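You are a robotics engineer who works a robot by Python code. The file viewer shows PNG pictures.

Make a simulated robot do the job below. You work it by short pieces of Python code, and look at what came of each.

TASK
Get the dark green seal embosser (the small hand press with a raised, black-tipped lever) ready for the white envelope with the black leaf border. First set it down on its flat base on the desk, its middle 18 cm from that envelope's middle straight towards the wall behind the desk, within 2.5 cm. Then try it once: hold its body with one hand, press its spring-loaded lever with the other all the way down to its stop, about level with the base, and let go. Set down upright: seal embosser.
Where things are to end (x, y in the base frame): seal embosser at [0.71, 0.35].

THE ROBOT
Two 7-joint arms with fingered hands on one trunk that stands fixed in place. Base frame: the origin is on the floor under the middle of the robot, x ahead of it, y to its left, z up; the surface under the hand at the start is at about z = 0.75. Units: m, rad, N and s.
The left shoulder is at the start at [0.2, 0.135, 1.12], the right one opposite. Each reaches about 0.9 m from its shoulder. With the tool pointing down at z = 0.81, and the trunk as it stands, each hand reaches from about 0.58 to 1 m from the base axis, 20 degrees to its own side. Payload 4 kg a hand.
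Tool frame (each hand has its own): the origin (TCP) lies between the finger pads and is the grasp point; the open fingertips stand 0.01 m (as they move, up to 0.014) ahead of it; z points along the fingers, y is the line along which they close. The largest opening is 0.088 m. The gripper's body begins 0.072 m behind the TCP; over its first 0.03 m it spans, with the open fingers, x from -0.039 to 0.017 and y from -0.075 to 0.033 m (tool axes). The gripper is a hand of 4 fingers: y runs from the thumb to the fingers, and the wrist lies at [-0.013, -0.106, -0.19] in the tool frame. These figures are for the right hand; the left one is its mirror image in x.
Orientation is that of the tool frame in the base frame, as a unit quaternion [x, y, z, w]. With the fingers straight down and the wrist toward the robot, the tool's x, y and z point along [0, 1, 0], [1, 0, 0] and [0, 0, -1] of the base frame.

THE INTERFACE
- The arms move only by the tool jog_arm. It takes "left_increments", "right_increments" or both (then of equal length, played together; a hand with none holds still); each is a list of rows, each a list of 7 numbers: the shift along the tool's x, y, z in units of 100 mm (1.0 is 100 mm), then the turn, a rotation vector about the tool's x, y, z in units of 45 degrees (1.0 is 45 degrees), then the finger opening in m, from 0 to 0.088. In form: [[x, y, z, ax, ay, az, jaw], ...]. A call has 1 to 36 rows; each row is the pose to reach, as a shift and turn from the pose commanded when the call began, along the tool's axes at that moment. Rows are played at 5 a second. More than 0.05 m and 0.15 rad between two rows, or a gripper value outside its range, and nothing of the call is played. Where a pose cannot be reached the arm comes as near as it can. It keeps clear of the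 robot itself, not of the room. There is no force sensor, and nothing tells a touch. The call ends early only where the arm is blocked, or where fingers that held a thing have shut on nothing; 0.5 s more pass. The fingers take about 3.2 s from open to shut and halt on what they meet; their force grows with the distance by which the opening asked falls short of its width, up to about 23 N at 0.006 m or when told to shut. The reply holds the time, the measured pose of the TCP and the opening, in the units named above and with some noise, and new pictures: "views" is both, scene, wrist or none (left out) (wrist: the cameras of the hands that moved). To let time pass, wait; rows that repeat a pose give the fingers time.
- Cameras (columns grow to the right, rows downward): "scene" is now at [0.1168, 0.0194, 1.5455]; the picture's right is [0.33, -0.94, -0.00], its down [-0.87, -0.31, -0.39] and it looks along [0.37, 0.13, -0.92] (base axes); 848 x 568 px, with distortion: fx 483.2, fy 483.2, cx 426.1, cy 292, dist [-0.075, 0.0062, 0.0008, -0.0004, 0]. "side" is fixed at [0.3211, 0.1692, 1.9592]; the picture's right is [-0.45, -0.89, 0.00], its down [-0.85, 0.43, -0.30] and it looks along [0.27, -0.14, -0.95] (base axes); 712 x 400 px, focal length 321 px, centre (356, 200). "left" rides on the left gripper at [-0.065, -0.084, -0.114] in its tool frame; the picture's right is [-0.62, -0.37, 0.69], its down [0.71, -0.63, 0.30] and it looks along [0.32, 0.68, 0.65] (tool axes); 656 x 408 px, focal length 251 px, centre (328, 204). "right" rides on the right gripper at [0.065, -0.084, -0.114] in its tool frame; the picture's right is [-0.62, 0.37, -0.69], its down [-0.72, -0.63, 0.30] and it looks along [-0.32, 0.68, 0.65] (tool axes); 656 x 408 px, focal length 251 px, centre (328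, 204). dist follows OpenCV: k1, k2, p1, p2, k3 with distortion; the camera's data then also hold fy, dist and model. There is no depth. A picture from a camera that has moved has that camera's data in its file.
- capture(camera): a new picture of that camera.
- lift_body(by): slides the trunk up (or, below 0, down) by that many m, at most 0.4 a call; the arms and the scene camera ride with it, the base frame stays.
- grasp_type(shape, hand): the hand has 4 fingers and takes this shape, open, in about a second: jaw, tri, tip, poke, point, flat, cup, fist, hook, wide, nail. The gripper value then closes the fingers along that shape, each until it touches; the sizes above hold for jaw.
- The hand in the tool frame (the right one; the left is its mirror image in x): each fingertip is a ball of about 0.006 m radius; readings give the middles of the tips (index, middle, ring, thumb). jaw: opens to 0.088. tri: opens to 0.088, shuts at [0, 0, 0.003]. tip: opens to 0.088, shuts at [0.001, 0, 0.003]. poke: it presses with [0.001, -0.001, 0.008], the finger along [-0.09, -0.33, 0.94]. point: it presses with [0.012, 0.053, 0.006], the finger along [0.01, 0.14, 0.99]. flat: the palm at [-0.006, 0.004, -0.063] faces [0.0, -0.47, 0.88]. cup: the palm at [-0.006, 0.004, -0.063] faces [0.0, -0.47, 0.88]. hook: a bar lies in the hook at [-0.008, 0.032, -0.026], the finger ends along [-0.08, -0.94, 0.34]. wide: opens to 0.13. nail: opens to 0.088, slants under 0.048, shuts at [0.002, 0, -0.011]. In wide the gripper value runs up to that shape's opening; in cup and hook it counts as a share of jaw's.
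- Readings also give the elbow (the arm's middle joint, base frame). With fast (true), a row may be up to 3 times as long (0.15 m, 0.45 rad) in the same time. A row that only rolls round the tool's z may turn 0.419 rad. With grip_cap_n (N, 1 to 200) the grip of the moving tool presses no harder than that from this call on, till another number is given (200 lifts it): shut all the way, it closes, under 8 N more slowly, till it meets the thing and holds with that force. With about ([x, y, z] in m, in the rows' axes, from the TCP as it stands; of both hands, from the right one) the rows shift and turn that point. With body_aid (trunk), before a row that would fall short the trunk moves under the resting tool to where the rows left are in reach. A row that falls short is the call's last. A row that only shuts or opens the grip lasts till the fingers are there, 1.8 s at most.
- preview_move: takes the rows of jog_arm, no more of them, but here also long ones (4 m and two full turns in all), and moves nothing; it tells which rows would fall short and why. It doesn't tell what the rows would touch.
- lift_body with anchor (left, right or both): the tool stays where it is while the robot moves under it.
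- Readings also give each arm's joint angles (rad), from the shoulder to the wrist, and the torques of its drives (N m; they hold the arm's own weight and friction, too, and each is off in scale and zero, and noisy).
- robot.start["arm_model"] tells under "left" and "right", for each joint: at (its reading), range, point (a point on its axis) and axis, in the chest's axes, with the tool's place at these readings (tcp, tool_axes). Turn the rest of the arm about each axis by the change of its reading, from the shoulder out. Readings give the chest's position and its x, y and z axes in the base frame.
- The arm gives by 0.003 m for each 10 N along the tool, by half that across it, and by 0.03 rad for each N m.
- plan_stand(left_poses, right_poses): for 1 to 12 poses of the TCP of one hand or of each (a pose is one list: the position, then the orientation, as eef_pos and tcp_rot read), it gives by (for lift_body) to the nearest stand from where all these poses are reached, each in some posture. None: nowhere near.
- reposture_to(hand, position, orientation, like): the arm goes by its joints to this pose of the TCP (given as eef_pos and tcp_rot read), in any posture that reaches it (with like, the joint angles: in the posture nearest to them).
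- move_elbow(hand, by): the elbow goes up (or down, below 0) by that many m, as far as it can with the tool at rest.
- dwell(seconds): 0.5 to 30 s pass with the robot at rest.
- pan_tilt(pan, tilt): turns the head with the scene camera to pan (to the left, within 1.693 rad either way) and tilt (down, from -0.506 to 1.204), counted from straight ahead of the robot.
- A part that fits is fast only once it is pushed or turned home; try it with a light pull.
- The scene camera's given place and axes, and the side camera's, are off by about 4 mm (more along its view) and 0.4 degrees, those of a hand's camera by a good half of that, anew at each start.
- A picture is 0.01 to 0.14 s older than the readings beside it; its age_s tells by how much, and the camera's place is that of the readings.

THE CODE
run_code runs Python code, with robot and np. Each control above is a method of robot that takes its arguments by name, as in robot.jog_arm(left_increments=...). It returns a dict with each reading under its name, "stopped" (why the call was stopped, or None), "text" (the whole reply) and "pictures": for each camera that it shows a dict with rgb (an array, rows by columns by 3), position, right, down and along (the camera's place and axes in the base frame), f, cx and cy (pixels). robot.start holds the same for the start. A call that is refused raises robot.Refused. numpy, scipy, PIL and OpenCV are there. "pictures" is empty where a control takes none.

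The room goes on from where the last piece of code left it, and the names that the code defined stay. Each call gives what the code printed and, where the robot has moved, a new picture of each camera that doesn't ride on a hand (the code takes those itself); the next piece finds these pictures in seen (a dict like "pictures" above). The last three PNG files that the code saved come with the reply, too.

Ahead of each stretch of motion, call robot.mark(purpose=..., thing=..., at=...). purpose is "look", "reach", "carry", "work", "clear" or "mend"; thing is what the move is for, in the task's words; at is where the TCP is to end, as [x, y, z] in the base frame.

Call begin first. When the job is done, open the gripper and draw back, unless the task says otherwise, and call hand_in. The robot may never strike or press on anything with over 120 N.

Request:
begin()

```text
The code runs in /workdir/runs/start0.
time_s: 0.0
left_eef_pos: [0.6237, 0.2161, 1.0932]
left_tcp_rot: [0.707, 0.707, 0.0, 0.0]
left_grip_width: 0.0875
left_shape: jaw
left_fingertips: [[-0.0051, 0.0494, 0.0029], [0.0086, 0.0497, 0.0025], [0.0229, 0.05, -0.0001], [0.0003, -0.0503, 0.0017]]
left_joint angles: [0.318, 0.099, 0.035, 2.225, 0.728, 0.251, -0.942]
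left_joint torques: [-0.12, -8.41, 0.41, -5.13, 0.17, -0.17, 0.0]
left_elbow: [0.2693, 0.1548, 1.4755]
right_eef_pos: [0.4527, -0.314, 1.1321]
right_tcp_rot: [0.708, 0.707, -0.001, -0.002]
right_grip_width: 0.0873
right_shape: jaw
right_fingertips: [[0.0053, 0.0486, 0.002], [-0.009, 0.0495, 0.0026], [-0.0236, 0.0498, -0.0001], [0.0, -0.0498, 0.0011]]
right_joint angles: [0.431, -0.236, -0.419, 2.41, 0.693, 0.618, -1.368]
right_joint torques: [0.47, -2.7, 0.55, -5.51, 0.32, 0.08, -0.05]
right_elbow: [0.1484, -0.126, 1.4807]
trunk travel left (down, up): [-0.575, 0.195]
chest position: [0.2005, -0.0005, 1.1194]
chest axes: [[1.0, -0.0002, -0.0011], [0.0002, 1.0, 0.0], [0.0011, 0.0, 1.0]]
head pan, tilt: [0.339, 1.171]
at 0 s; pictures: scene, side
```

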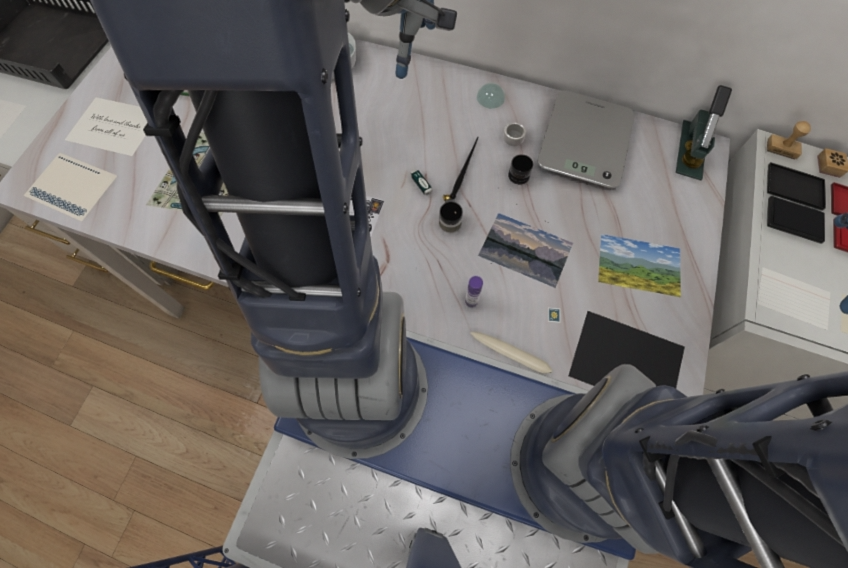

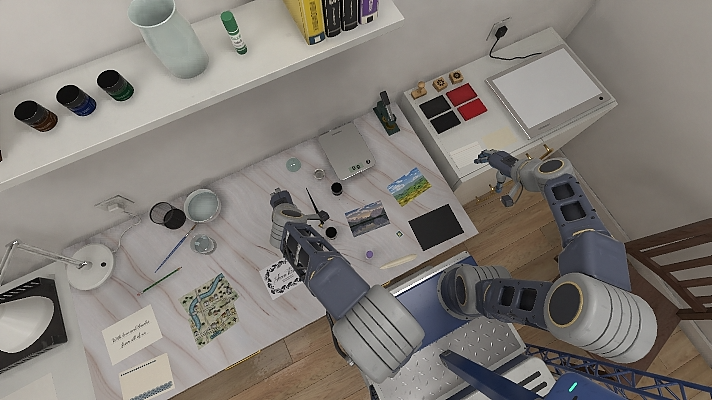

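```python
import numpy as np, cv2
from PIL import Image
from scipy.spatial.transform import Rotation as Rot
S=robot.start
print(S.keys())
for k,v in S['pictures'].items():
    print(k,{a:b for a,b in v.items() if a!='rgb'})
print(S['arm_model'])
def crop(p,x0,y0,x1,y1,s,name):
    im=Image.fromarray(p['rgb']).crop((x0,y0,x1,y1)).resize((int((x1-x0)*s),int((y1-y0)*s)),Image.LANCZOS); im.save(name)
crop(S['pictures']['scene'],640,60,780,200,7,'a.png')
crop(S['pictures']['side'],350,75,430,155,10,'b.png')
crop(S['pictures']['side'],140,140,380,360,4,'c.png')
```

```text
dict_keys(['stopped', 'text', 'time_s', 'left_eef_pos', 'left_tcp_rot', 'left_grip_width', 'left_shape', 'left_fingertips', 'left_joint angles', 'left_joint torques', 'left_elbow', 'right_eef_pos', 'right_tcp_rot', 'right_grip_width', 'right_shape', 'right_fingertips', 'right_joint angles', 'right_joint torques', 'right_elbow', 'trunk travel left (down, up)', 'chest position', 'chest axes', 'head pan, tilt', 'pictures', 'arm_model'])
scene {'position': array([0.1168, 0.0194, 1.5455]), 'right': array([ 3.313e-01, -9.435e-01, -4.000e-04]), 'down': array([-0.8698, -0.3053, -0.3877]), 'along': array([ 0.3657,  0.1288, -0.9218]), 'f': 483.2, 'cx': 426.1, 'cy': 292.0, 'fy': 483.2, 'dist': array([-0.075 ,  0.0062,  0.0008, -0.0004,  0.    ]), 'model': 'radial', 'age_s': 0.05}
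right {'position': array([ 0.3699, -0.2499,  1.2456]), 'right': array([ 0.3678, -0.622 ,  0.6912]), 'down': array([-0.6325, -0.7123, -0.3042]), 'along': array([ 0.6816, -0.3254, -0.6554]), 'f': 251.1, 'cx': 328.0, 'cy': 204.0, 'age_s': 0.028}
left {'position': array([0.5402, 0.1512, 1.2069]), 'right': array([-0.3685, -0.6192, -0.6933]), 'down': array([-0.6306,  0.7145, -0.3029]), 'along': array([ 0.683 ,  0.3256, -0.6538]), 'f': 251.1, 'cx': 328.0, 'cy': 204.0, 'age_s': 0.02}
side {'position': array([0.3211, 0.1692, 1.9592]), 'right': array([-0.4523, -0.8918,  0.    ]), 'down': array([-0.8506,  0.4314, -0.3005]), 'along': array([ 0.268 , -0.1359, -0.9538]), 'f': 321.4, 'cx': 356.0, 'cy': 200.0, 'age_s': 0.086}
{'left': {'at': [0.31748, 0.09983, 0.03438, 2.22599, 0.72693, 0.25185, -0.94195], 'range': [[-2.16421, 2.16421], [-1.46608, 2.05949], [-2.56563, 2.56563], [0.03491, 2.56563], [-2.86234, 2.86234], [-2.00713, 2.00713], [-3.00197, 3.00197]], 'point': [[-0.001, 0.135, -0.1495], [-0.0012, 0.135, 0.0005], [0.0089, 0.1384, 0.1081], [0.0679, 0.1565, 0.3555], [0.1638, 0.1843, 0.3125], [0.3161, 0.2281, 0.1637], [0.3583, 0.2281, 0.1078]], 'axis': [[-0.0011, 0.0, 1.0], [-0.3122, 0.95, -0.0004], [-0.0936, -0.0311, -0.9951], [-0.2796, 0.9601, -0.0037], [-0.7006, -0.2014, 0.6845], [-0.6452, 0.5884, -0.4873], [-0.6026, 0.0001, 0.798]], 'slides': [False, False, False, False, False, False, False], 'tcp': [0.4222, 0.2155, -0.026], 'tool_axes': [[0.0002, 1.0, 0.0001], [1.0, -0.0002, 0.001], [0.001, 0.0001, -1.0]]}, 'right': {'at': [0.4311, -0.23527, -0.41958, 2.40995, 0.69255, 0.61732, -1.36834], 'range': [[-2.16421, 2.16421], [-1.46608, 2.05949], [-2.56563, 2.56563], [0.03491, 2.56563], [-2.86234, 2.86234], [-2.00713, 2.00713], [-3.00197, 3.00197]], 'point': [[-0.001, -0.135, -0.1495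], [-0.0012, -0.135, 0.0005], [-0.0242, -0.1244, 0.1056], [-0.0544, -0.1273, 0.3588], [0.0176, -0.2034, 0.3293], [0.1444, -0.3267, 0.2031], [0.1866, -0.3268, 0.1472]], 'axis': [[0.0011, 0.0, -1.0], [0.4178, 0.9085, 0.0004], [-0.2128, 0.0974, 0.9722], [0.7414, 0.6642, 0.0957], [0.5836, -0.5677, -0.5807], [0.7822, 0.2007, 0.5899], [0.6022, -0.0007, -0.7983]], 'slides': [False, False, False, False, False, False, False], 'tcp': [0.2504, -0.3143, 0.0134], 'tool_axes': [[0.0008, 1.0, -0.0003], [1.0, -0.0008, 0.0005], [0.0005, -0.0003, -1.0]]}}
at 0 s; pictures: a.png, b.png, c.png
```

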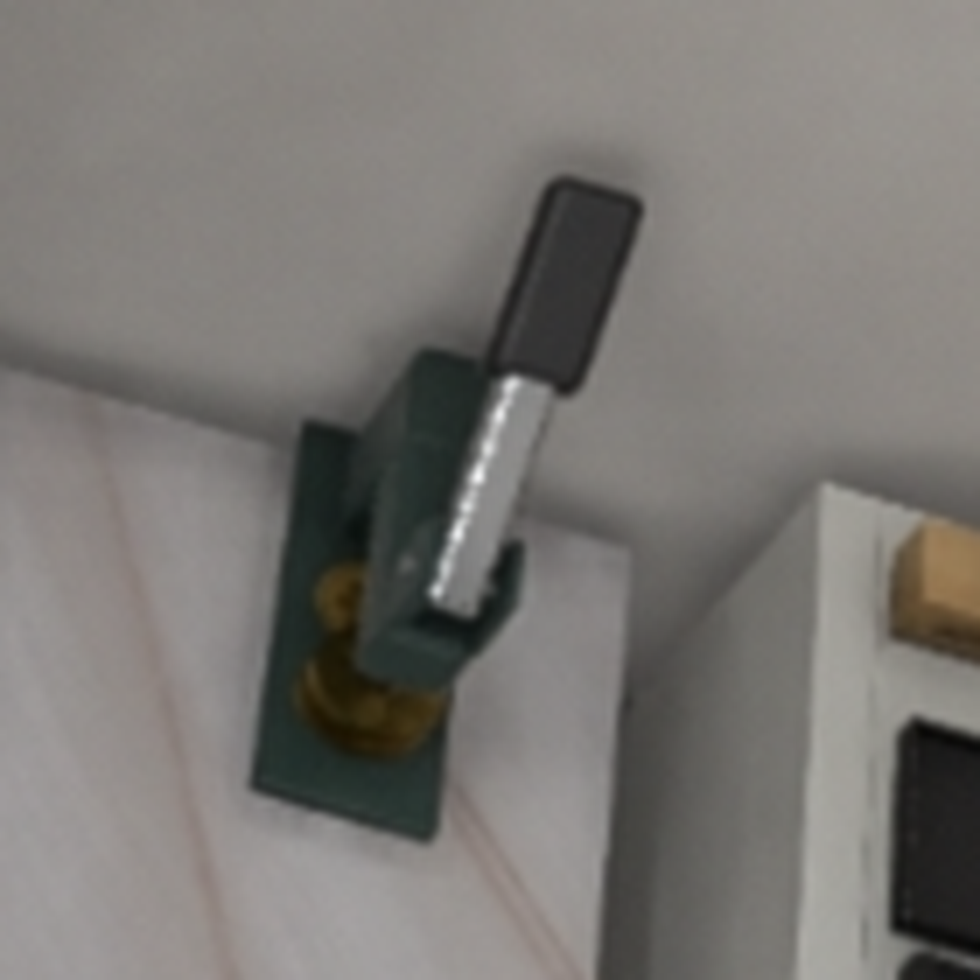

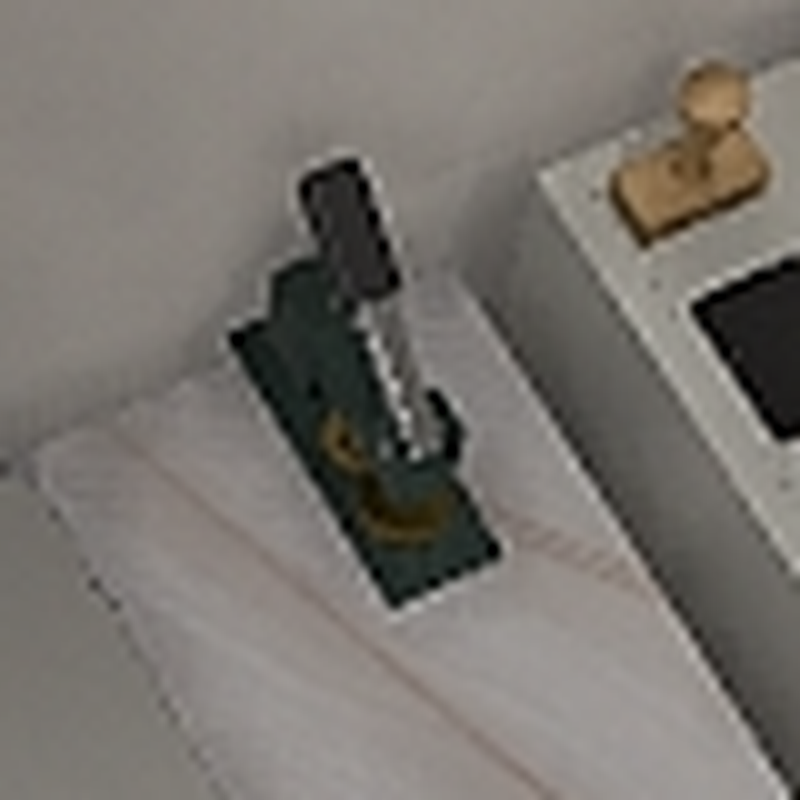

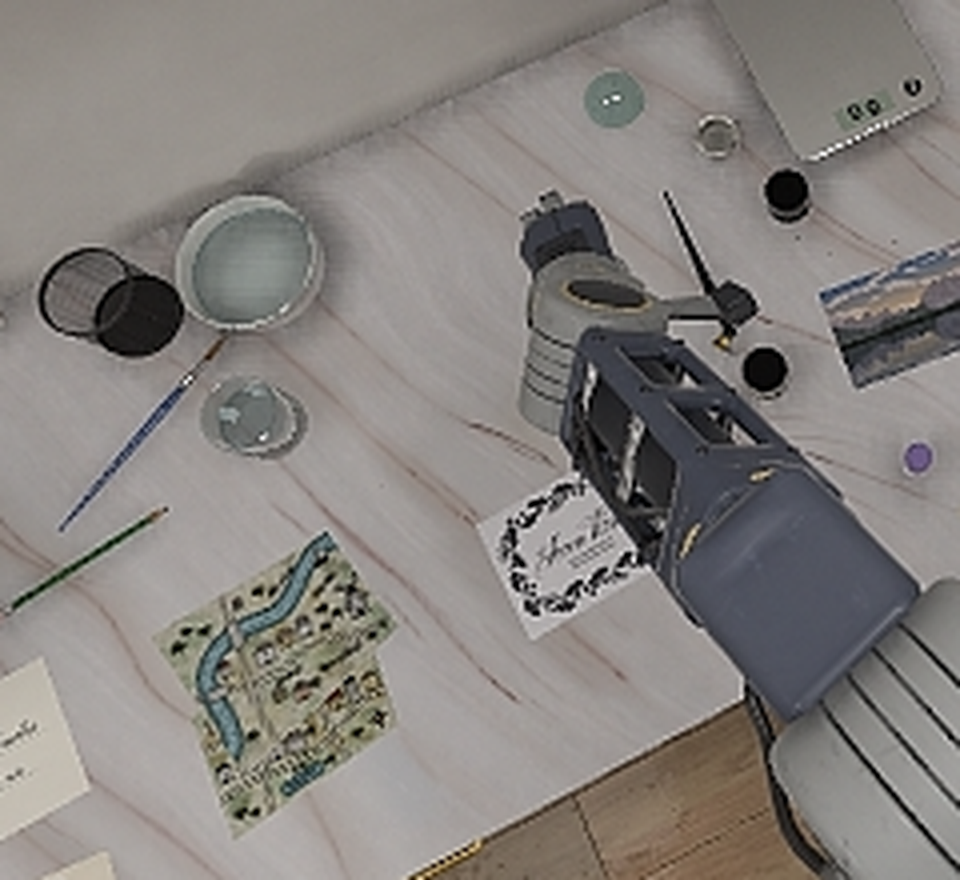

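```python
def ray(p,u,v):
    if 'dist' in p and p['dist'] is not None:
        K=np.array([[p['f'],0,p['cx']],[0,p.get('fy',p['f']),p['cy']],[0,0,1]])
        x,y=cv2.undistortPoints(np.array([[[u,v]]],float),K,np.array(p['dist']))[0,0]
    else: x,y=(u-p['cx'])/p['f'],(v-p['cy'])/p['f']
    d=p['along']+x*p['right']+y*p['down']; return np.array(p['position']),d/np.linalg.norm(d)
def onz(p,u,v,z=0.75):
    o,d=ray(p,u,v); return o+d*(z-o[2])/d[2]
def tri(*obs):
    A=np.zeros((3,3));b=np.zeros(3);rs=[ray(*o) for o in obs]
    for o,d in rs:
        M=np.eye(3)-np.outer(d,d);A+=M;b+=M@o
    X=np.linalg.solve(A,b)
    return X.round(4),[round(float(np.linalg.norm(np.cross(X-o,d))),4) for o,d in rs]
def proj(p,X):
    X=np.atleast_2d(X)-p['position']; c=np.c_[X@p['right'],X@p['down'],X@p['along']]
    K=np.array([[p['f'],0,p['cx']],[0,p.get('fy',p['f']),p['cy']],[0,0,1]])
    return cv2.projectPoints(c,np.zeros(3),np.zeros(3),K,np.array(p.get('dist',np.zeros(5)),float))[0][:,0]
np.set_printoptions(precision=4,suppress=True)
sc=S['pictures']['scene'];sd=S['pictures']['side']
A=lambda u,v:(sc,640+u/7-.5,60+v/7-.5)
B=lambda u,v:(sd,350+u/10-.5,75+v/10-.5)
C=lambda u,v:(sd,140+u/4-.5,140+v/4-.5)
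for n,a,b in [('base FL',(251,786),(393,608)),('base FR',(435,838),(503,553)),('base BL',(303,420),(227,335)),('tipL',(553,175),(298,175)),('tipR',(645,198),(357,153)),('gripL',(488,365),(345,305)),('gripR',(578,392),(403,285)),('lever0',(455,608),(420,455)),('desk corner',(630,548),(452,268)),('col TL',(418,350),(272,272))]:
    print(n,tri(A(*a),B(*b)),onz(*A(*a)),onz(*B(*b)))
for n,c in [('env',(477,524)),('env',(531,639)),('bowl',(250,265)),('glass',(265,425)),('dome',(614,100)),('wall',(400,122)),('wall',(660,5)),('pen end',(667,192)),('ink',(765,380)),('front',(740,705))]:
    print(n,onz(*C(*c)))
print(proj(sd,[0.71,0.35,.75]),proj(sd,[0.53,0.35,.75]))
Image.fromarray(S['pictures']['left']['rgb']).resize((1312,816),Image.LANCZOS).save('a.png')
Image.fromarray(S['pictures']['right']['rgb']).resize((1312,816),Image.LANCZOS).save('b.png')
crop(sd,0,0,712,400,2.2,'c.png')
```

```text
base FL (array([ 0.8535, -0.2595,  0.7504]), [0.0039, 0.0039]) [ 0.855  -0.2638  0.75  ] [ 0.8532 -0.2555  0.75  ]
base FR (array([ 0.8558, -0.3146,  0.7492]), [0.0044, 0.0044]) [ 0.8562 -0.319   0.75  ] [ 0.855  -0.3096  0.75  ]
base BL (array([ 1.0024, -0.2589,  0.7506]), [0.004, 0.004]) [ 1.0045 -0.2633  0.75  ] [ 1.0021 -0.2549  0.75  ]
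tipL (array([ 0.9856, -0.275 ,  0.8725]), [0.0036, 0.0036]) [ 1.1454 -0.3333  0.75  ] [ 1.0599 -0.3207  0.75  ]
tipR (array([ 0.9812, -0.2989,  0.877 ]), [0.0037, 0.0037]) [ 1.1472 -0.3642  0.75  ] [ 1.0581 -0.3493  0.75  ]
gripL (array([ 0.9417, -0.2755,  0.8418]), [0.0038, 0.0038]) [ 1.0509 -0.3186  0.75  ] [ 0.9921 -0.3077  0.75  ]
gripR (array([ 0.9374, -0.2995,  0.8453]), [0.004, 0.004]) [ 1.0507 -0.3479  0.75  ] [ 0.9896 -0.335   0.75  ]
lever0 (array([ 0.8855, -0.2861,  0.8062]), [0.0065, 0.0065]) [ 0.946  -0.3169  0.75  ] [ 0.9123 -0.301   0.75  ]
desk corner (array([ 0.986 , -0.3616,  0.7536]), [0.0046, 0.0046]) [ 0.9913 -0.3685  0.75  ] [ 0.9874 -0.3582  0.75  ]
col TL (array([ 0.997 , -0.275 ,  0.7928]), [0.0038, 0.0038]) [ 1.0486 -0.2961  0.75  ] [ 1.0212 -0.2872  0.75  ]
env [0.5799 0.4402 0.75  ]
env [0.4634 0.4346 0.75  ]
bowl [0.913  0.5463 0.75  ]
glass [0.7559 0.5847 0.75  ]
dome [0.913  0.1577 0.75  ]
wall [0.989  0.3613 0.75  ]
wall [0.9904 0.0716 0.75  ]
pen end [0.7974 0.1504 0.75  ]
ink [0.5814 0.1453 0.75  ]
front [0.3279 0.2909 0.75  ]
[[268.1194 228.8203]] [[286.6272 271.529 ]]
at 0 s; pictures: a.png, b.png, c.png
```

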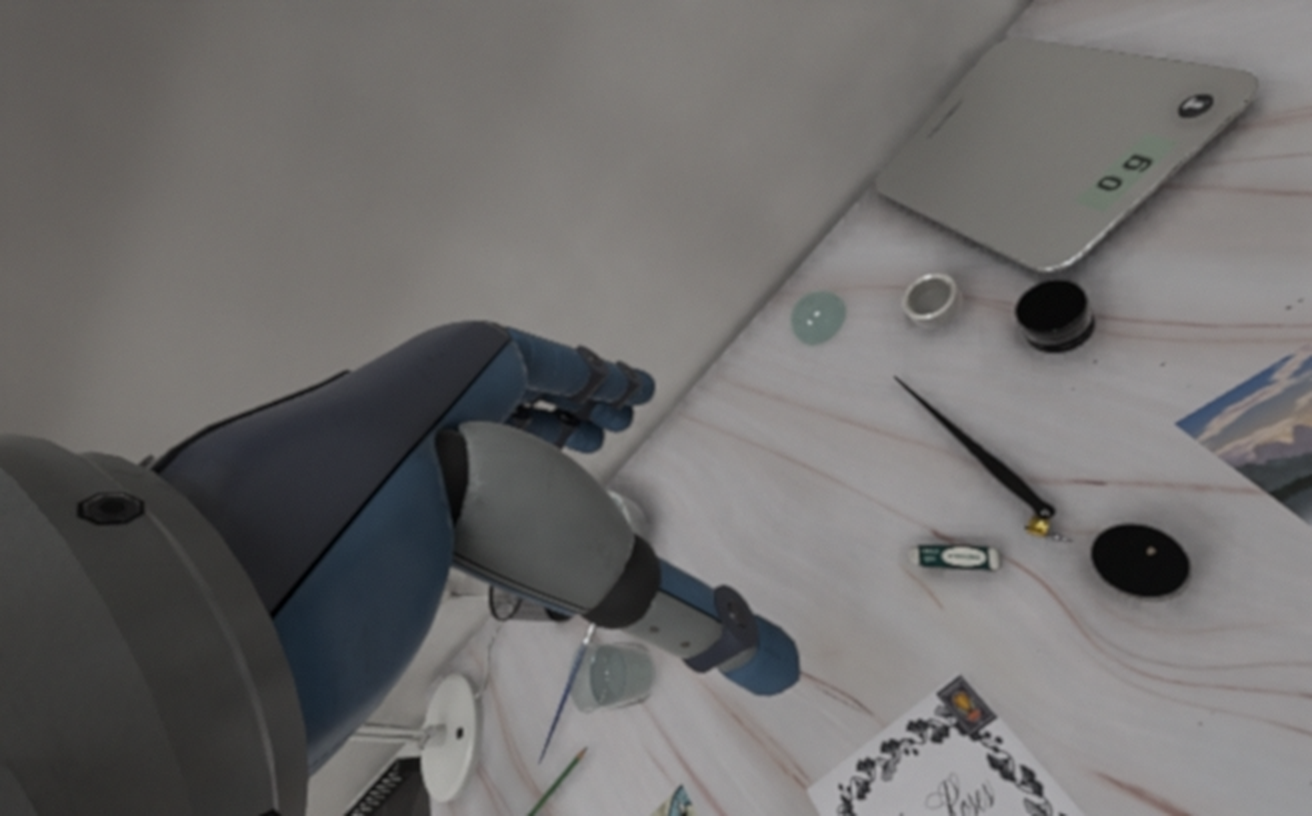

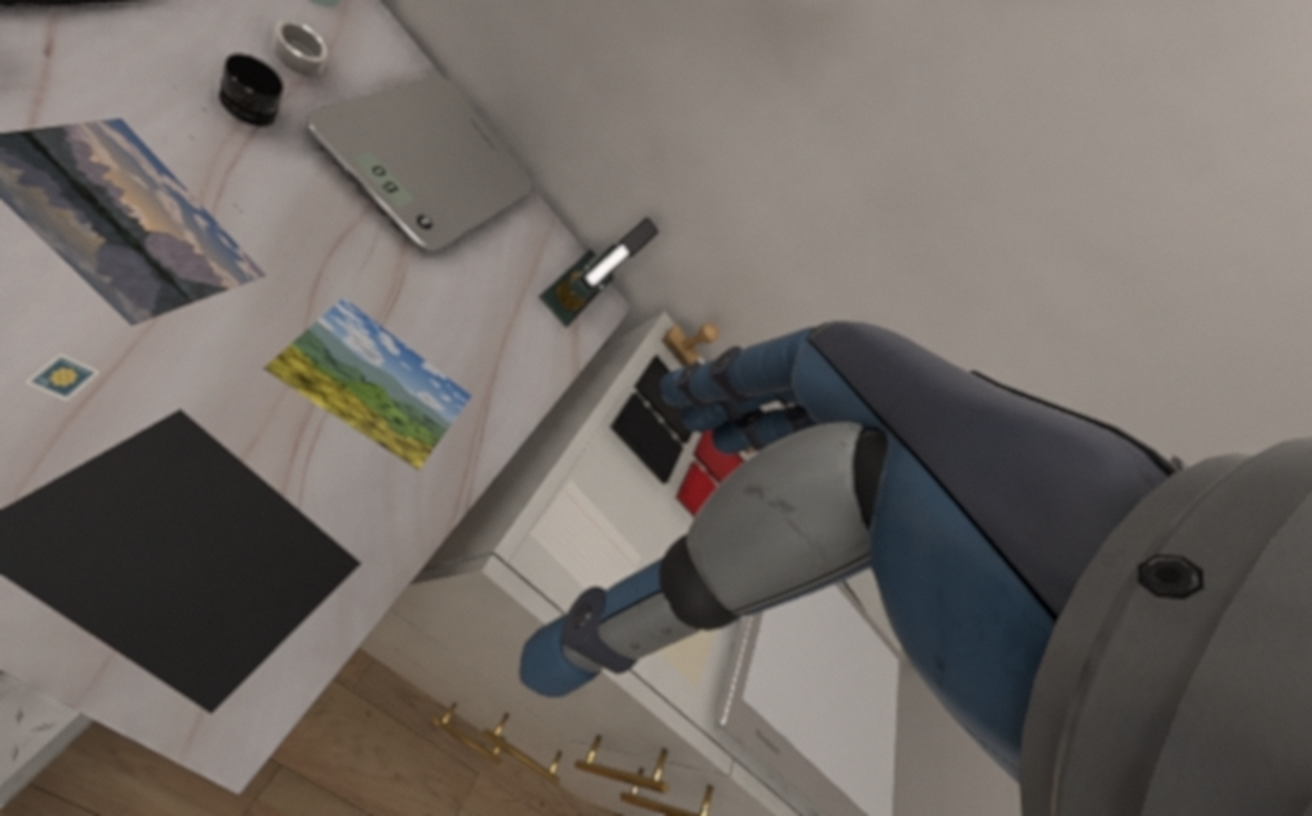

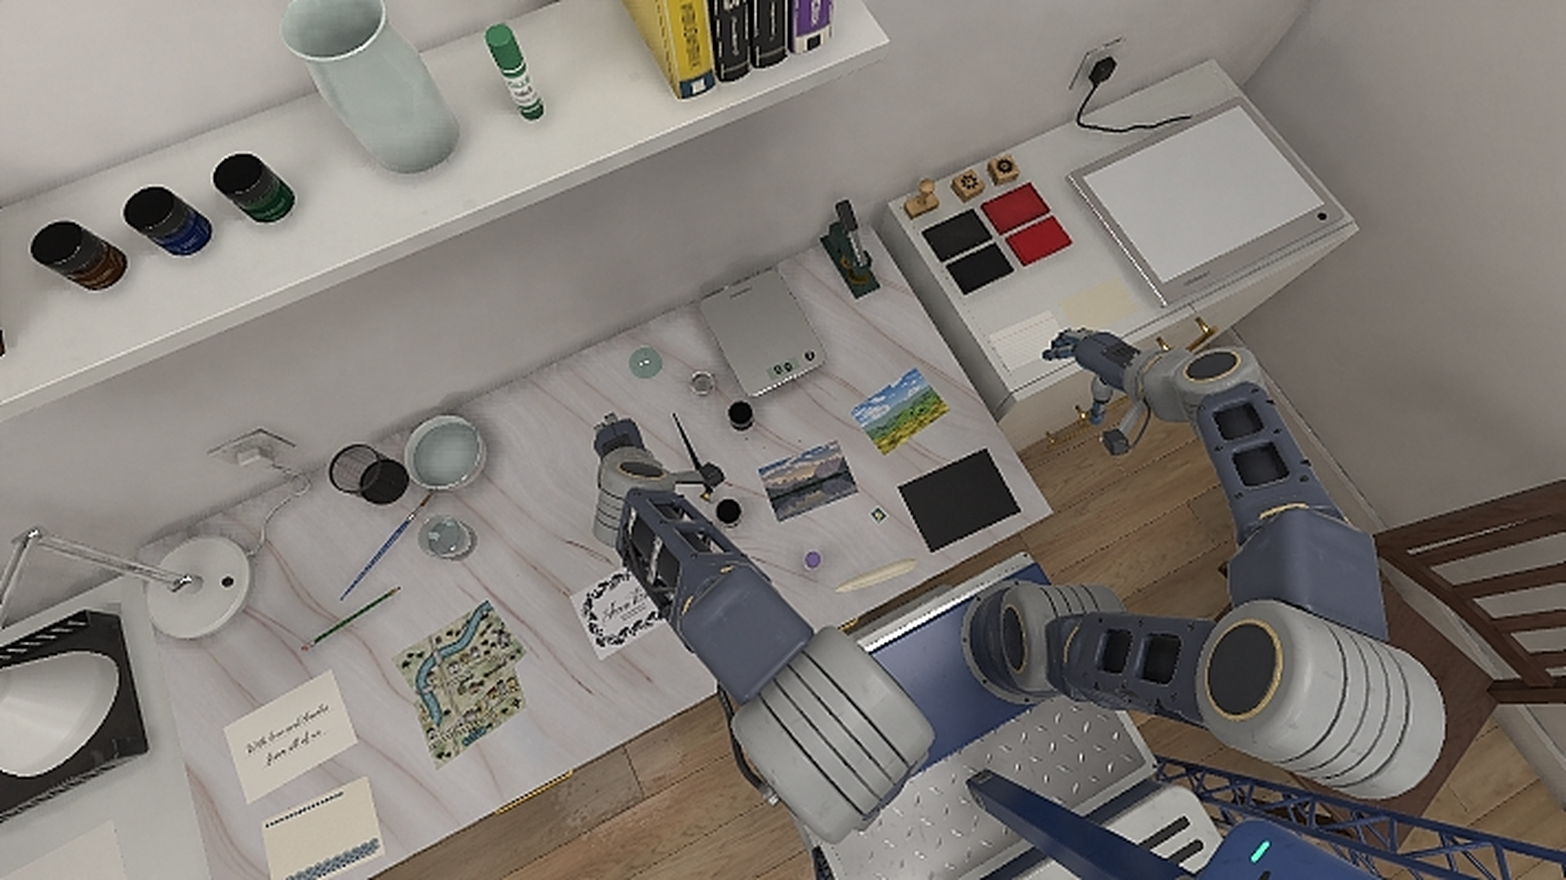

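```python
def onx(p,u,v,x):
    o,d=ray(p,u,v); return o+d*(x-o[0])/d[0]
D=lambda u,v:(sd,u/2.2-.5,v/2.2-.5)
for xw in (1.0,1.02):
    a=onx(*D(0,208),xw);b=onx(*D(440,55),xw);print(a,b,onz(*D(888,40),b[2]),onz(*D(0,405),b[2]))
pl=S['pictures']['left'];pr=S['pictures']['right']
print('env far right',onz(pl,961/2,675/2),'far left-ish',onz(pl,806/2,792/2))
print('base',onz(pr,540/2-.5,296/2-.5),onz(pr,567/2-.5,327/2-.5),onz(pr,590/2-.5,250/2-.5))
print('tip',tri((pr,652/2-.5,223/2-.5),A(600,186),B(328,164)))
print('cab',tri((sc,757,129),(sd,403.5,92),(pr,665/2,311/2)))
print('ink',tri((sc,451,212),(sd,331,232),(pl,570,280)),tri((sc,521,163),(sd,336.5,187),(pl,526,153)))
print('eraser',onz(pl,478,278))
def Rm(y,z):
    z=np.array(z,float);z/=np.linalg.norm(z);y=np.array(y,float);y-=z*(y@z);y/=np.linalg.norm(y)
    return np.c_[np.cross(y,z),y,z]
def q(R): return list(Rot.from_matrix(R).as_quat())
for t in (0,15,30):
    R=Rm([0,1,0],[np.sin(np.radians(t)),0,-np.cos(np.radians(t))])
    RL=Rm([0,-1,0],[0,0,-1])
    r=robot.plan_stand(right_poses=[[0.92,-0.287,0.785]+q(R),[0.88,-0.287,0.92]+q(R),[0.70,0.35,0.785]+q(R),[0.70,0.35,0.9]+q(R)],left_poses=[[0.77,0.35,0.81]+q(RL),[0.77,0.35,0.9]+q(RL)])
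    print(t,r['text'])
def avg(cam,n=8):
    ps=[robot.capture(camera=cam)['pictures'][cam] for _ in range(n)]
    p=dict(ps[-1]);p['rgb']=np.mean([x['rgb'].astype(float) for x in ps],0).round().astype(np.uint8)
    for k in('position','right','down','along'):p[k]=np.mean([x[k] for x in ps],0)
    return p
def cropg(p,x0,y0,x1,y1,s,name,g=0.55):
    a=(255*(p['rgb']/255.)**g).astype(np.uint8)
    Image.fromarray(a).crop((x0,y0,x1,y1)).resize((int((x1-x0)*s),int((y1-y0)*s)),Image.BICUBIC).save(name)
sc1=avg('scene',4)
cropg(sc1,660,75,750,190,9,'a.png')
```

```text
[1.     0.6289 1.4066] [1.     0.2139 1.3965] [ 0.8126 -0.1982  1.3965] [0.8087 0.6677 1.3965]
[1.02   0.6425 1.3903] [1.02   0.2153 1.3799] [ 0.8271 -0.209   1.3799] [0.8231 0.6824 1.3799]
env far right [0.586 0.273 0.75 ] far left-ish [0.5782 0.4385 0.75  ]
base [ 0.859  -0.2633  0.75  ] [ 0.8583 -0.3162  0.75  ] [ 1.0036 -0.2628  0.75  ]
tip (array([ 0.9827, -0.2869,  0.8759]), [0.0005, 0.0036, 0.0039])
cab (array([ 0.985 , -0.3982,  0.7991]), [0.0021, 0.0054, 0.0039])
ink (array([0.5813, 0.137 , 0.7888]), [0.0023, 0.0042, 0.0021]) (array([0.7279, 0.0428, 0.7961]), [0.0015, 0.0039, 0.0025])
eraser [0.6496 0.2168 0.75  ]
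0 by: None
15 by: None
30 by: None
at 0 s; pictures: scene, side, a.png
```

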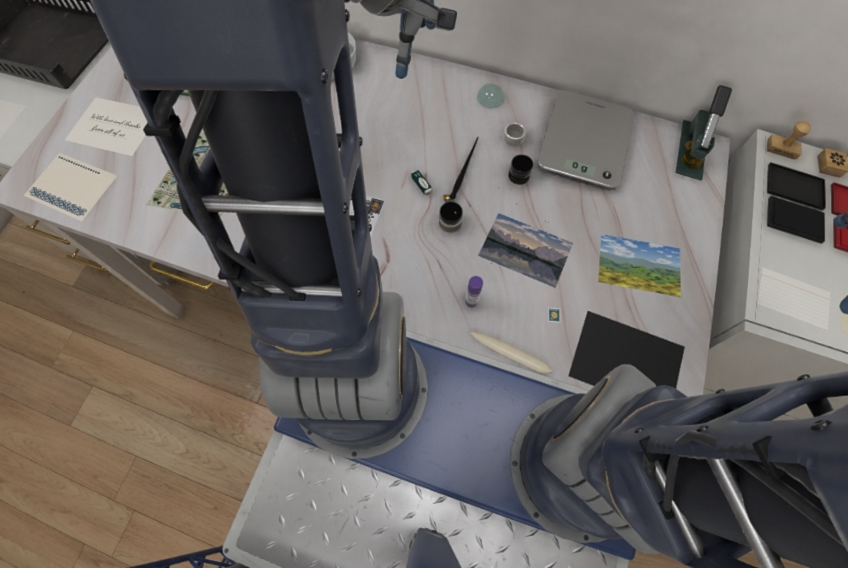

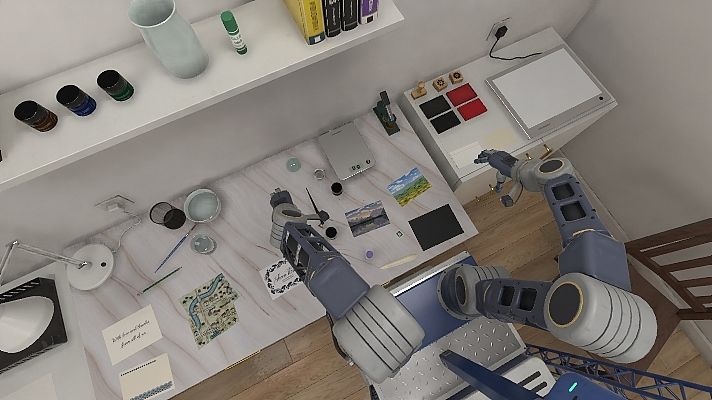

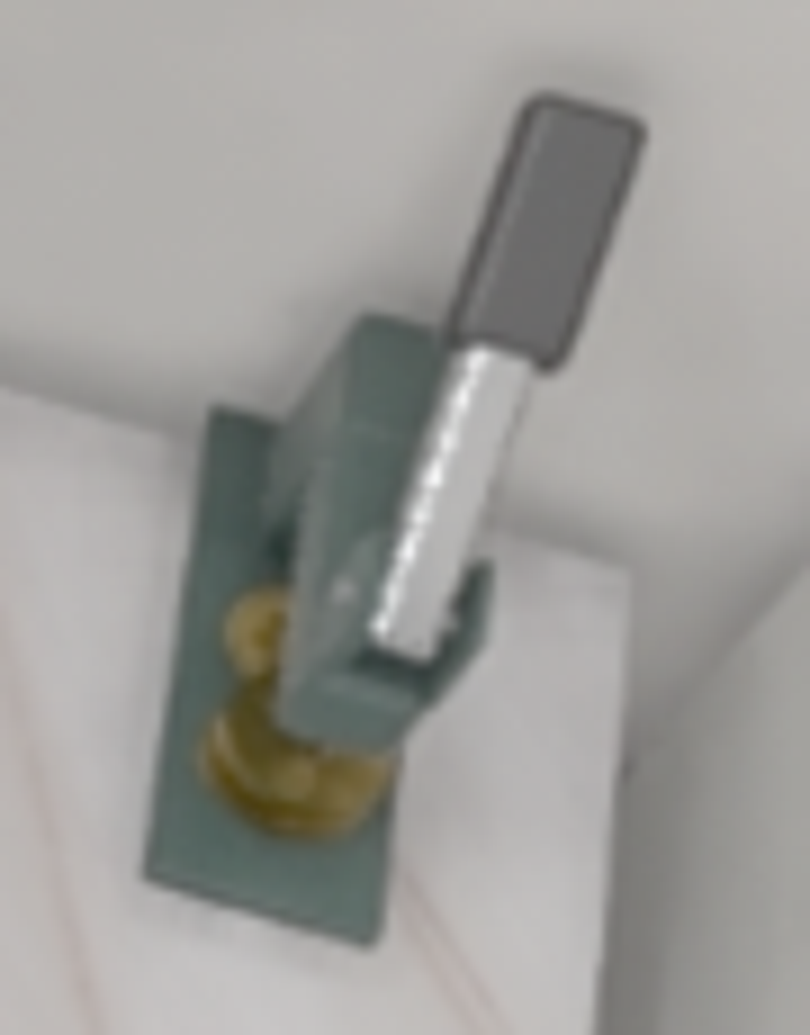

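```python
from scipy.optimize import least_squares
AM=S['arm_model'];chest=np.array([0.2005,-0.0005,1.1194])
def rod(a,t):
    K=np.array([[0,-a[2],a[1]],[a[2],0,-a[0]],[-a[1],a[0],0]]);return np.eye(3)+np.sin(t)*K+(1-np.cos(t))*K@K
def fk(h,qq,ch=None):
    ch=chest if ch is None else ch
    m=AM[h];R=np.eye(3);t=np.zeros(3);pts=[]
    for i in range(7):
        a=np.array(m['axis'][i]);a=a/np.linalg.norm(a);p=np.array(m['point'][i])
        pts.append(R@p+t+ch)
        Ri=rod(a,qq[i]-m['at'][i]);t=t+R@(p-Ri@p);R=R@Ri
    return R@np.array(m['tcp'])+t+ch,R@np.array(m['tool_axes']).T,np.array(pts)
def ik(h,P,R,q0,ch=None,w=0.002):
    lo,hi=np.array(AM[h]['range']).T
    def f(x):
        p,r,_=fk(h,x,ch);return np.r_[p-P,0.2*Rot.from_matrix(r@R.T).as_rotvec(),w*(x-q0)]
    s=least_squares(f,np.clip(q0,lo+.031,hi-.031),bounds=(lo+.03,hi-.03),max_nfev=60)
    return s.x,np.linalg.norm(s.fun[:6])
qR0=np.array(S['right_joint angles']);qL0=np.array(S['left_joint angles'])
def RR(t,yaw=0,roll=0):
    return Rot.from_euler('z',yaw,degrees=True).as_matrix()@Rot.from_euler('x',roll,degrees=True).as_matrix()@Rm([0,1,0],[np.sin(np.radians(t)),0,-np.cos(np.radians(t))])
for t in (0,15,30,45):
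    for P,yaw in (([0.92,-0.287,0.785],0),([0.70,0.35,0.785],0),([0.70,0.35,0.785],-30),([0.70,0.35,0.785],30),([0.70,0.35,0.785],60)):
        R=RR(t,yaw);x,e=ik('right',np.array(P),R,qR0)
        print(t,P,yaw,x.round(2),round(e,4),fk('right',x)[2][3].round(2),robot.plan_stand(right_poses=[P+q(R)])['text'])
RL=Rm([0,-1,0],[0,0,-1])
for P in ([0.77,0.35,0.81],[0.77,0.35,0.9]):
    print(ik('left',np.array(P),RL,qL0),robot.plan_stand(left_poses=[P+q(RL)])['text'])
```

```text
0 [0.92, -0.287, 0.785] 0 [ 0.33  1.66 -0.09  0.22  0.72  1.27 -2.07] 0.0723 [ 0.54 -0.25  1.05] by: None
0 [0.7, 0.35, 0.785] 0 [-0.6   1.42  0.08  0.81  0.75  0.67 -1.51] 0.0001 [0.5  0.07 1.14] by: None
0 [0.7, 0.35, 0.785] -30 [-0.67  1.29  0.07  1.11  0.87  0.21 -1.19] 0.0001 [0.48 0.09 1.18] by: 0.0
0 [0.7, 0.35, 0.785] 30 [-0.63  1.68 -0.08  0.22  0.77  1.2  -1.72] 0.0157 [0.49 0.07 1.05] by: None
0 [0.7, 0.35, 0.785] 60 [-0.63  1.66  0.1   0.22  0.49  1.37 -2.1 ] 0.0507 [0.48 0.08 1.05] by: None
15 [0.92, -0.287, 0.785] 0 [ 0.34  1.68 -0.11  0.22  0.85  1.2  -2.26] 0.0422 [ 0.53 -0.26  1.04] by: None
15 [0.7, 0.35, 0.785] 0 [-0.53  1.32  0.3   1.11  0.65  0.23 -1.73] 0.0 [0.5  0.06 1.18] by: 0.0
15 [0.7, 0.35, 0.785] -30 [-0.82  1.26 -0.07  1.2   0.87 -0.   -1.19] 0.0001 [0.44 0.12 1.2 ] by: 0.1
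15 [0.7, 0.35, 0.785] 30 [-0.56  1.45  0.17  0.76  0.68  0.79 -2.08] 0.0001 [0.5  0.06 1.13] by: -0.2
15 [0.7, 0.35, 0.785] 60 [-0.61  1.68  0.04  0.22  0.66  1.3  -2.29] 0.0213 [0.49 0.07 1.04] by: None
30 [0.92, -0.287, 0.785] 0 [ 0.38  1.71  0.03  0.22  0.84  1.12 -2.47] 0.0155 [ 0.53 -0.27  1.03] by: None
30 [0.7, 0.35, 0.785] 0 [-0.49  1.3   0.43  1.3   0.21 -0.17 -1.52] 0.0001 [0.51 0.05 1.18] by: 0.0
30 [0.7, 0.35, 0.785] -30 [-0.97  1.28 -0.2   1.23  1.11 -0.2  -1.41] 0.0001 [0.41 0.15 1.19] by: -0.1
30 [0.7, 0.35, 0.785] 30 [-0.35  1.4   0.57  1.11  0.52  0.33 -2.39] 0.0001 [0.53 0.01 1.15] by: 0.0
30 [0.7, 0.35, 0.785] 60 [-0.54  1.58  0.16  0.5   0.74  1.11 -2.62] 0.0003 [0.5  0.05 1.08] by: None
45 [0.92, -0.287, 0.785] 0 [ 0.48  1.62  0.3   0.52  0.84  0.93 -2.88] 0.0002 [ 0.52 -0.29  1.07] by: -0.2
45 [0.7, 0.35, 0.785] 0 [-0.63  1.28  0.25  1.41  0.09 -0.5  -1.37] 0.0001 [0.48 0.08 1.19] by: 0.0
45 [0.7, 0.35, 0.785] -30 [-0.99  1.33 -0.11  1.22  1.17 -0.51 -1.64] 0.0001 [0.4  0.16 1.17] by: -0.1
45 [0.7, 0.35, 0.785] 30 [-0.13  1.55  0.93  1.3  -0.19 -0.02 -2.19] 0.0001 [ 0.55 -0.06  1.1 ] by: -0.1
45 [0.7, 0.35, 0.785] 60 [-0.33  1.54  0.57  0.85  0.57  0.8  -2.97] 0.0001 [ 0.54 -0.    1.1 ] by: -0.1
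(array([ 0.5319,  1.5073,  0.1152,  0.5198,  0.4419,  1.4652, -2.202 ]), np.float64(0.00032160153448363777)) by: None
(array([ 0.5523,  1.3039,  0.1569,  0.6737,  0.4106,  1.5   , -2.1557]), np.float64(0.00020313760292885372)) by: None
at 0 s; pictures: scene, side
```

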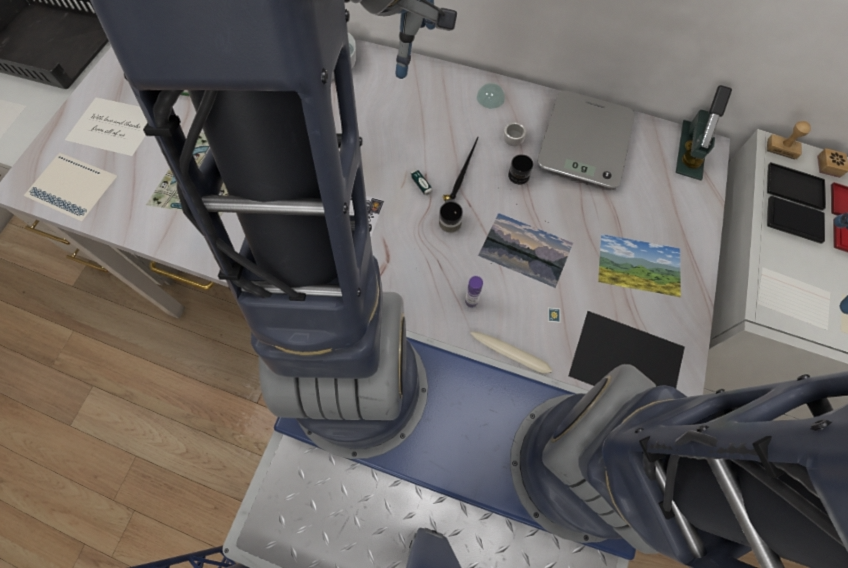

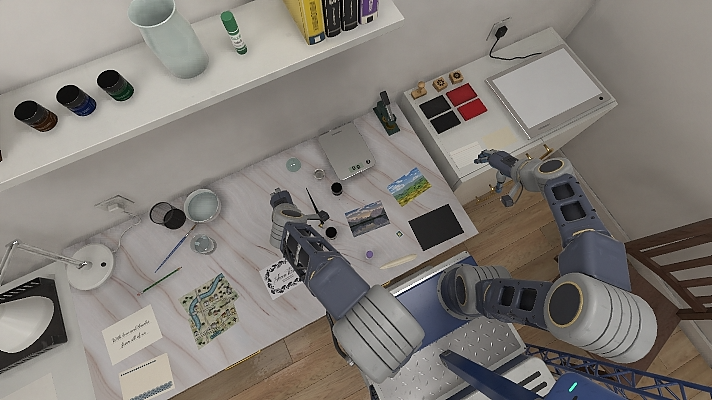

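```python
from scipy.spatial.transform import Slerp
from scipy.interpolate import BSpline
def Rz(d): return Rot.from_euler('z',d,degrees=True).as_matrix()
def RH(t,yaw=0): return Rz(yaw)@Rm([0,-1,0],[np.sin(np.radians(t)),0,-np.cos(np.radians(t))])
for t in (20,25,30,35,40):
    for P,yaw in (([0.937,-0.288,0.785],0),([0.92,-0.288,0.88],0),([0.71,0.355,0.785],25),([0.71,0.355,0.785],60),([0.71,0.355,0.785],90)):
        R=RH(t,yaw);x,e=ik('right',np.array(P),R,np.array([0,1.2,0,1,0,0.3,0]))
        print(t,P,yaw,x.round(2),round(e,4),fk('right',x)[2][3].round(2),robot.plan_stand(right_poses=[P+q(R)])['text'])
cmd={h:[np.array(S[h+'_eef_pos']),Rot.from_quat(S[h+'_tcp_rot']).as_matrix(),0.088] for h in('left','right')}
def torows(h,poses):
    P0,R0,_=cmd[h]
    return [[float(v) for v in np.r_[R0.T@(P-P0)/0.1,Rot.from_matrix(R0.T@R).as_rotvec()/(np.pi/4),j]] for P,R,j in poses]
def ease(n,a=0.25):
    t=(np.arange(n)+.5)/n;v=np.minimum(1,np.minimum(t,1-t)/a);return np.cumsum(v)/v.sum()
def path(h,pts,R1,j1,n,rwin=(0,1),start=None):
    P0,R0,j0=start or cmd[h];c=np.array([P0]+[np.array(p,float) for p in pts]);k=min(2,len(c)-1)
    kn=np.r_[[0]*k,np.linspace(0,1,len(c)-k+1),[1]*k];X=BSpline(kn,c,k)(np.linspace(0,1,400))
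    L=np.r_[0,np.cumsum(np.linalg.norm(np.diff(X,axis=0),axis=1)+1e-12)];L/=L[-1]
    sl=Slerp([0,1],Rot.from_matrix([R0,R1]));out=[]
    for s in ease(n):
        u=float(np.clip((s-rwin[0])/(rwin[1]-rwin[0]),0,1))
        out.append((np.array([np.interp(s,L,X[:,i]) for i in range(3)]),sl(u).as_matrix(),float(np.clip(j0+(j1-j0)*s,0,0.088))))
    return out
def steps(h,ps):
    a=[cmd[h]]+list(ps)
    return round(max(np.linalg.norm(x[0]-y[0]) for x,y in zip(a,a[1:])),4),round(max(Rot.from_matrix(x[1].T@y[1]).magnitude() for x,y in zip(a,a[1:])),3)
def prev(**k): 
    print({h:steps(h,p) for h,p in k.items()},robot.preview_move(**{h+'_increments':torows(h,p) for h,p in k.items()})['text'])
def go(left=None,right=None,**kw):
    global last
    k={h:p for h,p in(('left',left),('right',right)) if p is not None}
    last=robot.jog_arm(**{h+'_increments':torows(h,p) for h,p in k.items()},**kw)
    for h,p in k.items():
        cmd[h]=list(p[-1])
        print(h,'pos',last[h+'_eef_pos'],'err',(np.array(last[h+'_eef_pos'])-cmd[h][0]).round(4),'roterr',(Rot.from_quat(last[h+'_tcp_rot'])*Rot.from_matrix(cmd[h][1]).inv()).as_rotvec().round(3),'w',last[h+'_grip_width'],'\n  q',last[h+'_joint angles'],'tau',last[h+'_joint torques'],'\n  tips',last[h+'_fingertips'],'elbow',last[h+'_elbow'])
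    print('stopped',last['stopped'],'t',last['time_s'],'chest',last['chest position'])
    return last
G=np.array([0.937,-0.288,0.785]);Rg=RH(30)
pre=G-0.10*Rg[:,2]
p1=path('right',[G-0.26*Rg[:,2],pre],Rg,0.066,19,rwin=(0,.92))
prev(right=p1)
prev(right=p1+path('right',[G],Rg,0.06,5,start=p1[-1]))
```

```text
20 [0.937, -0.288, 0.785] 0 [-0.04  1.66 -0.61  0.39 -0.11  0.86  1.92] 0.0002 [ 0.56 -0.14  1.06] by: None
20 [0.92, -0.288, 0.88] 0 [-0.22  1.39 -0.81  0.86  0.16  0.72  1.72] 0.0001 [ 0.56 -0.08  1.16] by: 0.0
20 [0.71, 0.355, 0.785] 25 [-1.    1.71 -0.48  0.22 -0.24  1.3   2.36] 0.011 [0.4  0.15 1.04] by: None
20 [0.71, 0.355, 0.785] 60 [-0.62  1.45  0.63  1.01  1.41 -0.99 -0.66] 0.0001 [0.48 0.09 1.14] by: 0.0
20 [0.71, 0.355, 0.785] 90 [-1.02  1.32 -0.41  1.22  0.57  0.01  0.59] 0.0001 [0.4  0.16 1.18] by: 0.0
25 [0.937, -0.288, 0.785] 0 [-0.15  1.62 -0.81  0.64  0.11  0.65  1.93] 0.0001 [ 0.56 -0.11  1.08] by: -0.2
25 [0.92, -0.288, 0.88] 0 [-0.28  1.39 -0.89  0.98  0.28  0.58  1.71] 0.0001 [ 0.55 -0.06  1.16] by: 0.0
25 [0.71, 0.355, 0.785] 25 [-0.87  1.76  0.94  0.23  1.38 -1.41 -0.61] 0.0036 [0.4  0.15 1.03] by: None
25 [0.71, 0.355, 0.785] 60 [-0.63  1.4   0.54  1.1   1.36 -0.9  -0.47] 0.0001 [0.48 0.09 1.15] by: 0.0
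25 [0.71, 0.355, 0.785] 90 [-0.88  1.28 -0.18  1.27  0.66 -0.14  0.35] 0.0001 [0.43 0.13 1.19] by: 0.0
30 [0.937, -0.288, 0.785] 0 [ 0.28  1.54  0.58  0.78  1.41 -0.91 -0.56] 0.0001 [ 0.55 -0.21  1.1 ] by: -0.1
30 [0.92, -0.288, 0.88] 0 [-0.34  1.41 -0.96  1.08  0.42  0.46  1.68] 0.0001 [ 0.55 -0.05  1.16] by: 0.0
30 [0.71, 0.355, 0.785] 25 [-0.8   1.71  0.91  0.45  1.32 -1.41 -0.41] 0.0002 [0.43 0.14 1.05] by: None
30 [0.71, 0.355, 0.785] 60 [-0.65  1.37  0.45  1.17  1.29 -0.83 -0.28] 0.0001 [0.48 0.09 1.16] by: 0.0
30 [0.71, 0.355, 0.785] 90 [-0.72  1.27  0.07  1.3   0.59 -0.29  0.25] 0.0 [0.47 0.1  1.19] by: 0.0
35 [0.937, -0.288, 0.785] 0 [ 0.26  1.5   0.45  0.87  1.37 -0.83 -0.35] 0.0001 [ 0.55 -0.21  1.11] by: -0.2
35 [0.92, -0.288, 0.88] 0 [ 0.26  1.21  0.35  1.16  1.5  -0.81 -0.32] 0.0001 [ 0.54 -0.21  1.21] by: -0.1
35 [0.71, 0.355, 0.785] 25 [-0.77  1.66  0.81  0.61  1.33 -1.38 -0.23] 0.0001 [0.44 0.13 1.06] by: -0.2
35 [0.71, 0.355, 0.785] 60 [-0.68  1.35  0.37  1.23  1.18 -0.78 -0.06] 0.0001 [0.47 0.1  1.17] by: -0.1
35 [0.71, 0.355, 0.785] 90 [-0.59  1.29  0.25  1.34  0.45 -0.39  0.26] 0.0 [0.49 0.07 1.18] by: 0.0
40 [0.937, -0.288, 0.785] 0 [ 0.23  1.47  0.34  0.95  1.3  -0.76 -0.13] 0.0001 [ 0.55 -0.21  1.12] by: -0.2
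40 [0.92, -0.288, 0.88] 0 [ 0.2   1.18  0.23  1.22  1.42 -0.72 -0.1 ] 0.0001 [ 0.54 -0.2   1.22] by: -0.1
40 [0.71, 0.355, 0.785] 25 [-0.76  1.63  0.74  0.7   1.31 -1.35 -0.09] 0.0001 [0.44 0.13 1.07] by: -0.2
40 [0.71, 0.355, 0.785] 60 [-0.69  1.35  0.33  1.28  1.05 -0.77  0.14] 0.0001 [0.47 0.1  1.17] by: -0.1
40 [0.71, 0.355, 0.785] 90 [-0.48  1.33  0.39  1.36  0.3  -0.46  0.3 ] 0.0 [0.51 0.04 1.17] by: -0.1
{'right': (np.float64(0.0362), 0.125)} every row is in reach
right fingertips at the last pose, as now bent (base frame): [[0.892, -0.338, 0.875], [0.881, -0.339, 0.867], [0.867, -0.339, 0.862], [0.887, -0.239, 0.873]]
{'right': (np.float64(0.0362), 0.125)} every row is in reach
right fingertips at the last pose, as now bent (base frame): [[0.943, -0.338, 0.788], [0.931, -0.339, 0.78], [0.917, -0.339, 0.776], [0.938, -0.239, 0.787]]
at 0 s; pictures: scene, side
```

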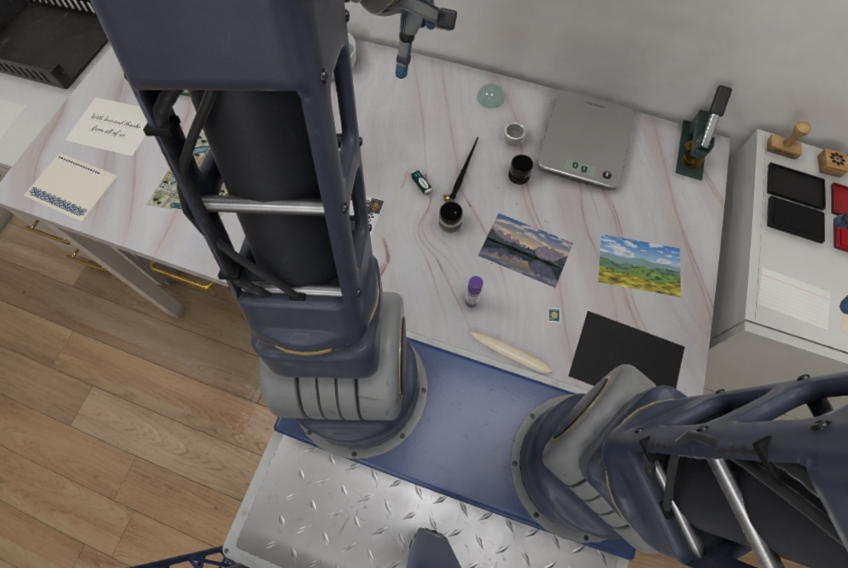

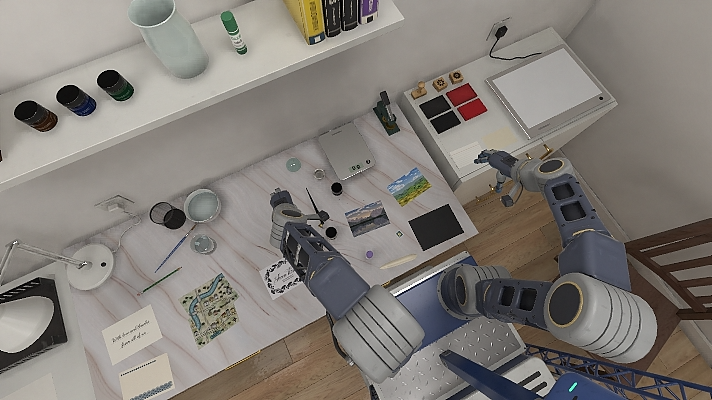

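```python
robot.mark(purpose='reach',thing='seal embosser',at=[float(v) for v in G])
go(right=p1)
r1=avg('right',4)
cropg(r1,0,0,656,408,2,'a.png',0.7)
u=proj(r1,[0.93,-0.288,0.8])[0];print(u)
```

```text
right pos [0.8861, -0.2893, 0.8758] err [-0.0009 -0.0013  0.0042] roterr [ 0.002 -0.    -0.001] w 0.0662 
  q [-0.201, 1.178, -0.506, 1.297, 2.457, -0.363, -0.691] tau [0.21, -20.35, -3.5, -3.98, -0.25, 0.16, -0.07] 
  tips [[0.0051, 0.0381, 0.0022], [-0.0086, 0.0402, 0.0031], [-0.0226, 0.0396, -0.0005], [-0.0001, -0.0399, 0.0033]] elbow [0.5433, -0.0843, 1.229]
stopped None t 4.9 chest [0.2019, 0.0007, 1.1193]
[247.5041 268.9981]
at 5 s; pictures: scene, side, a.png
```

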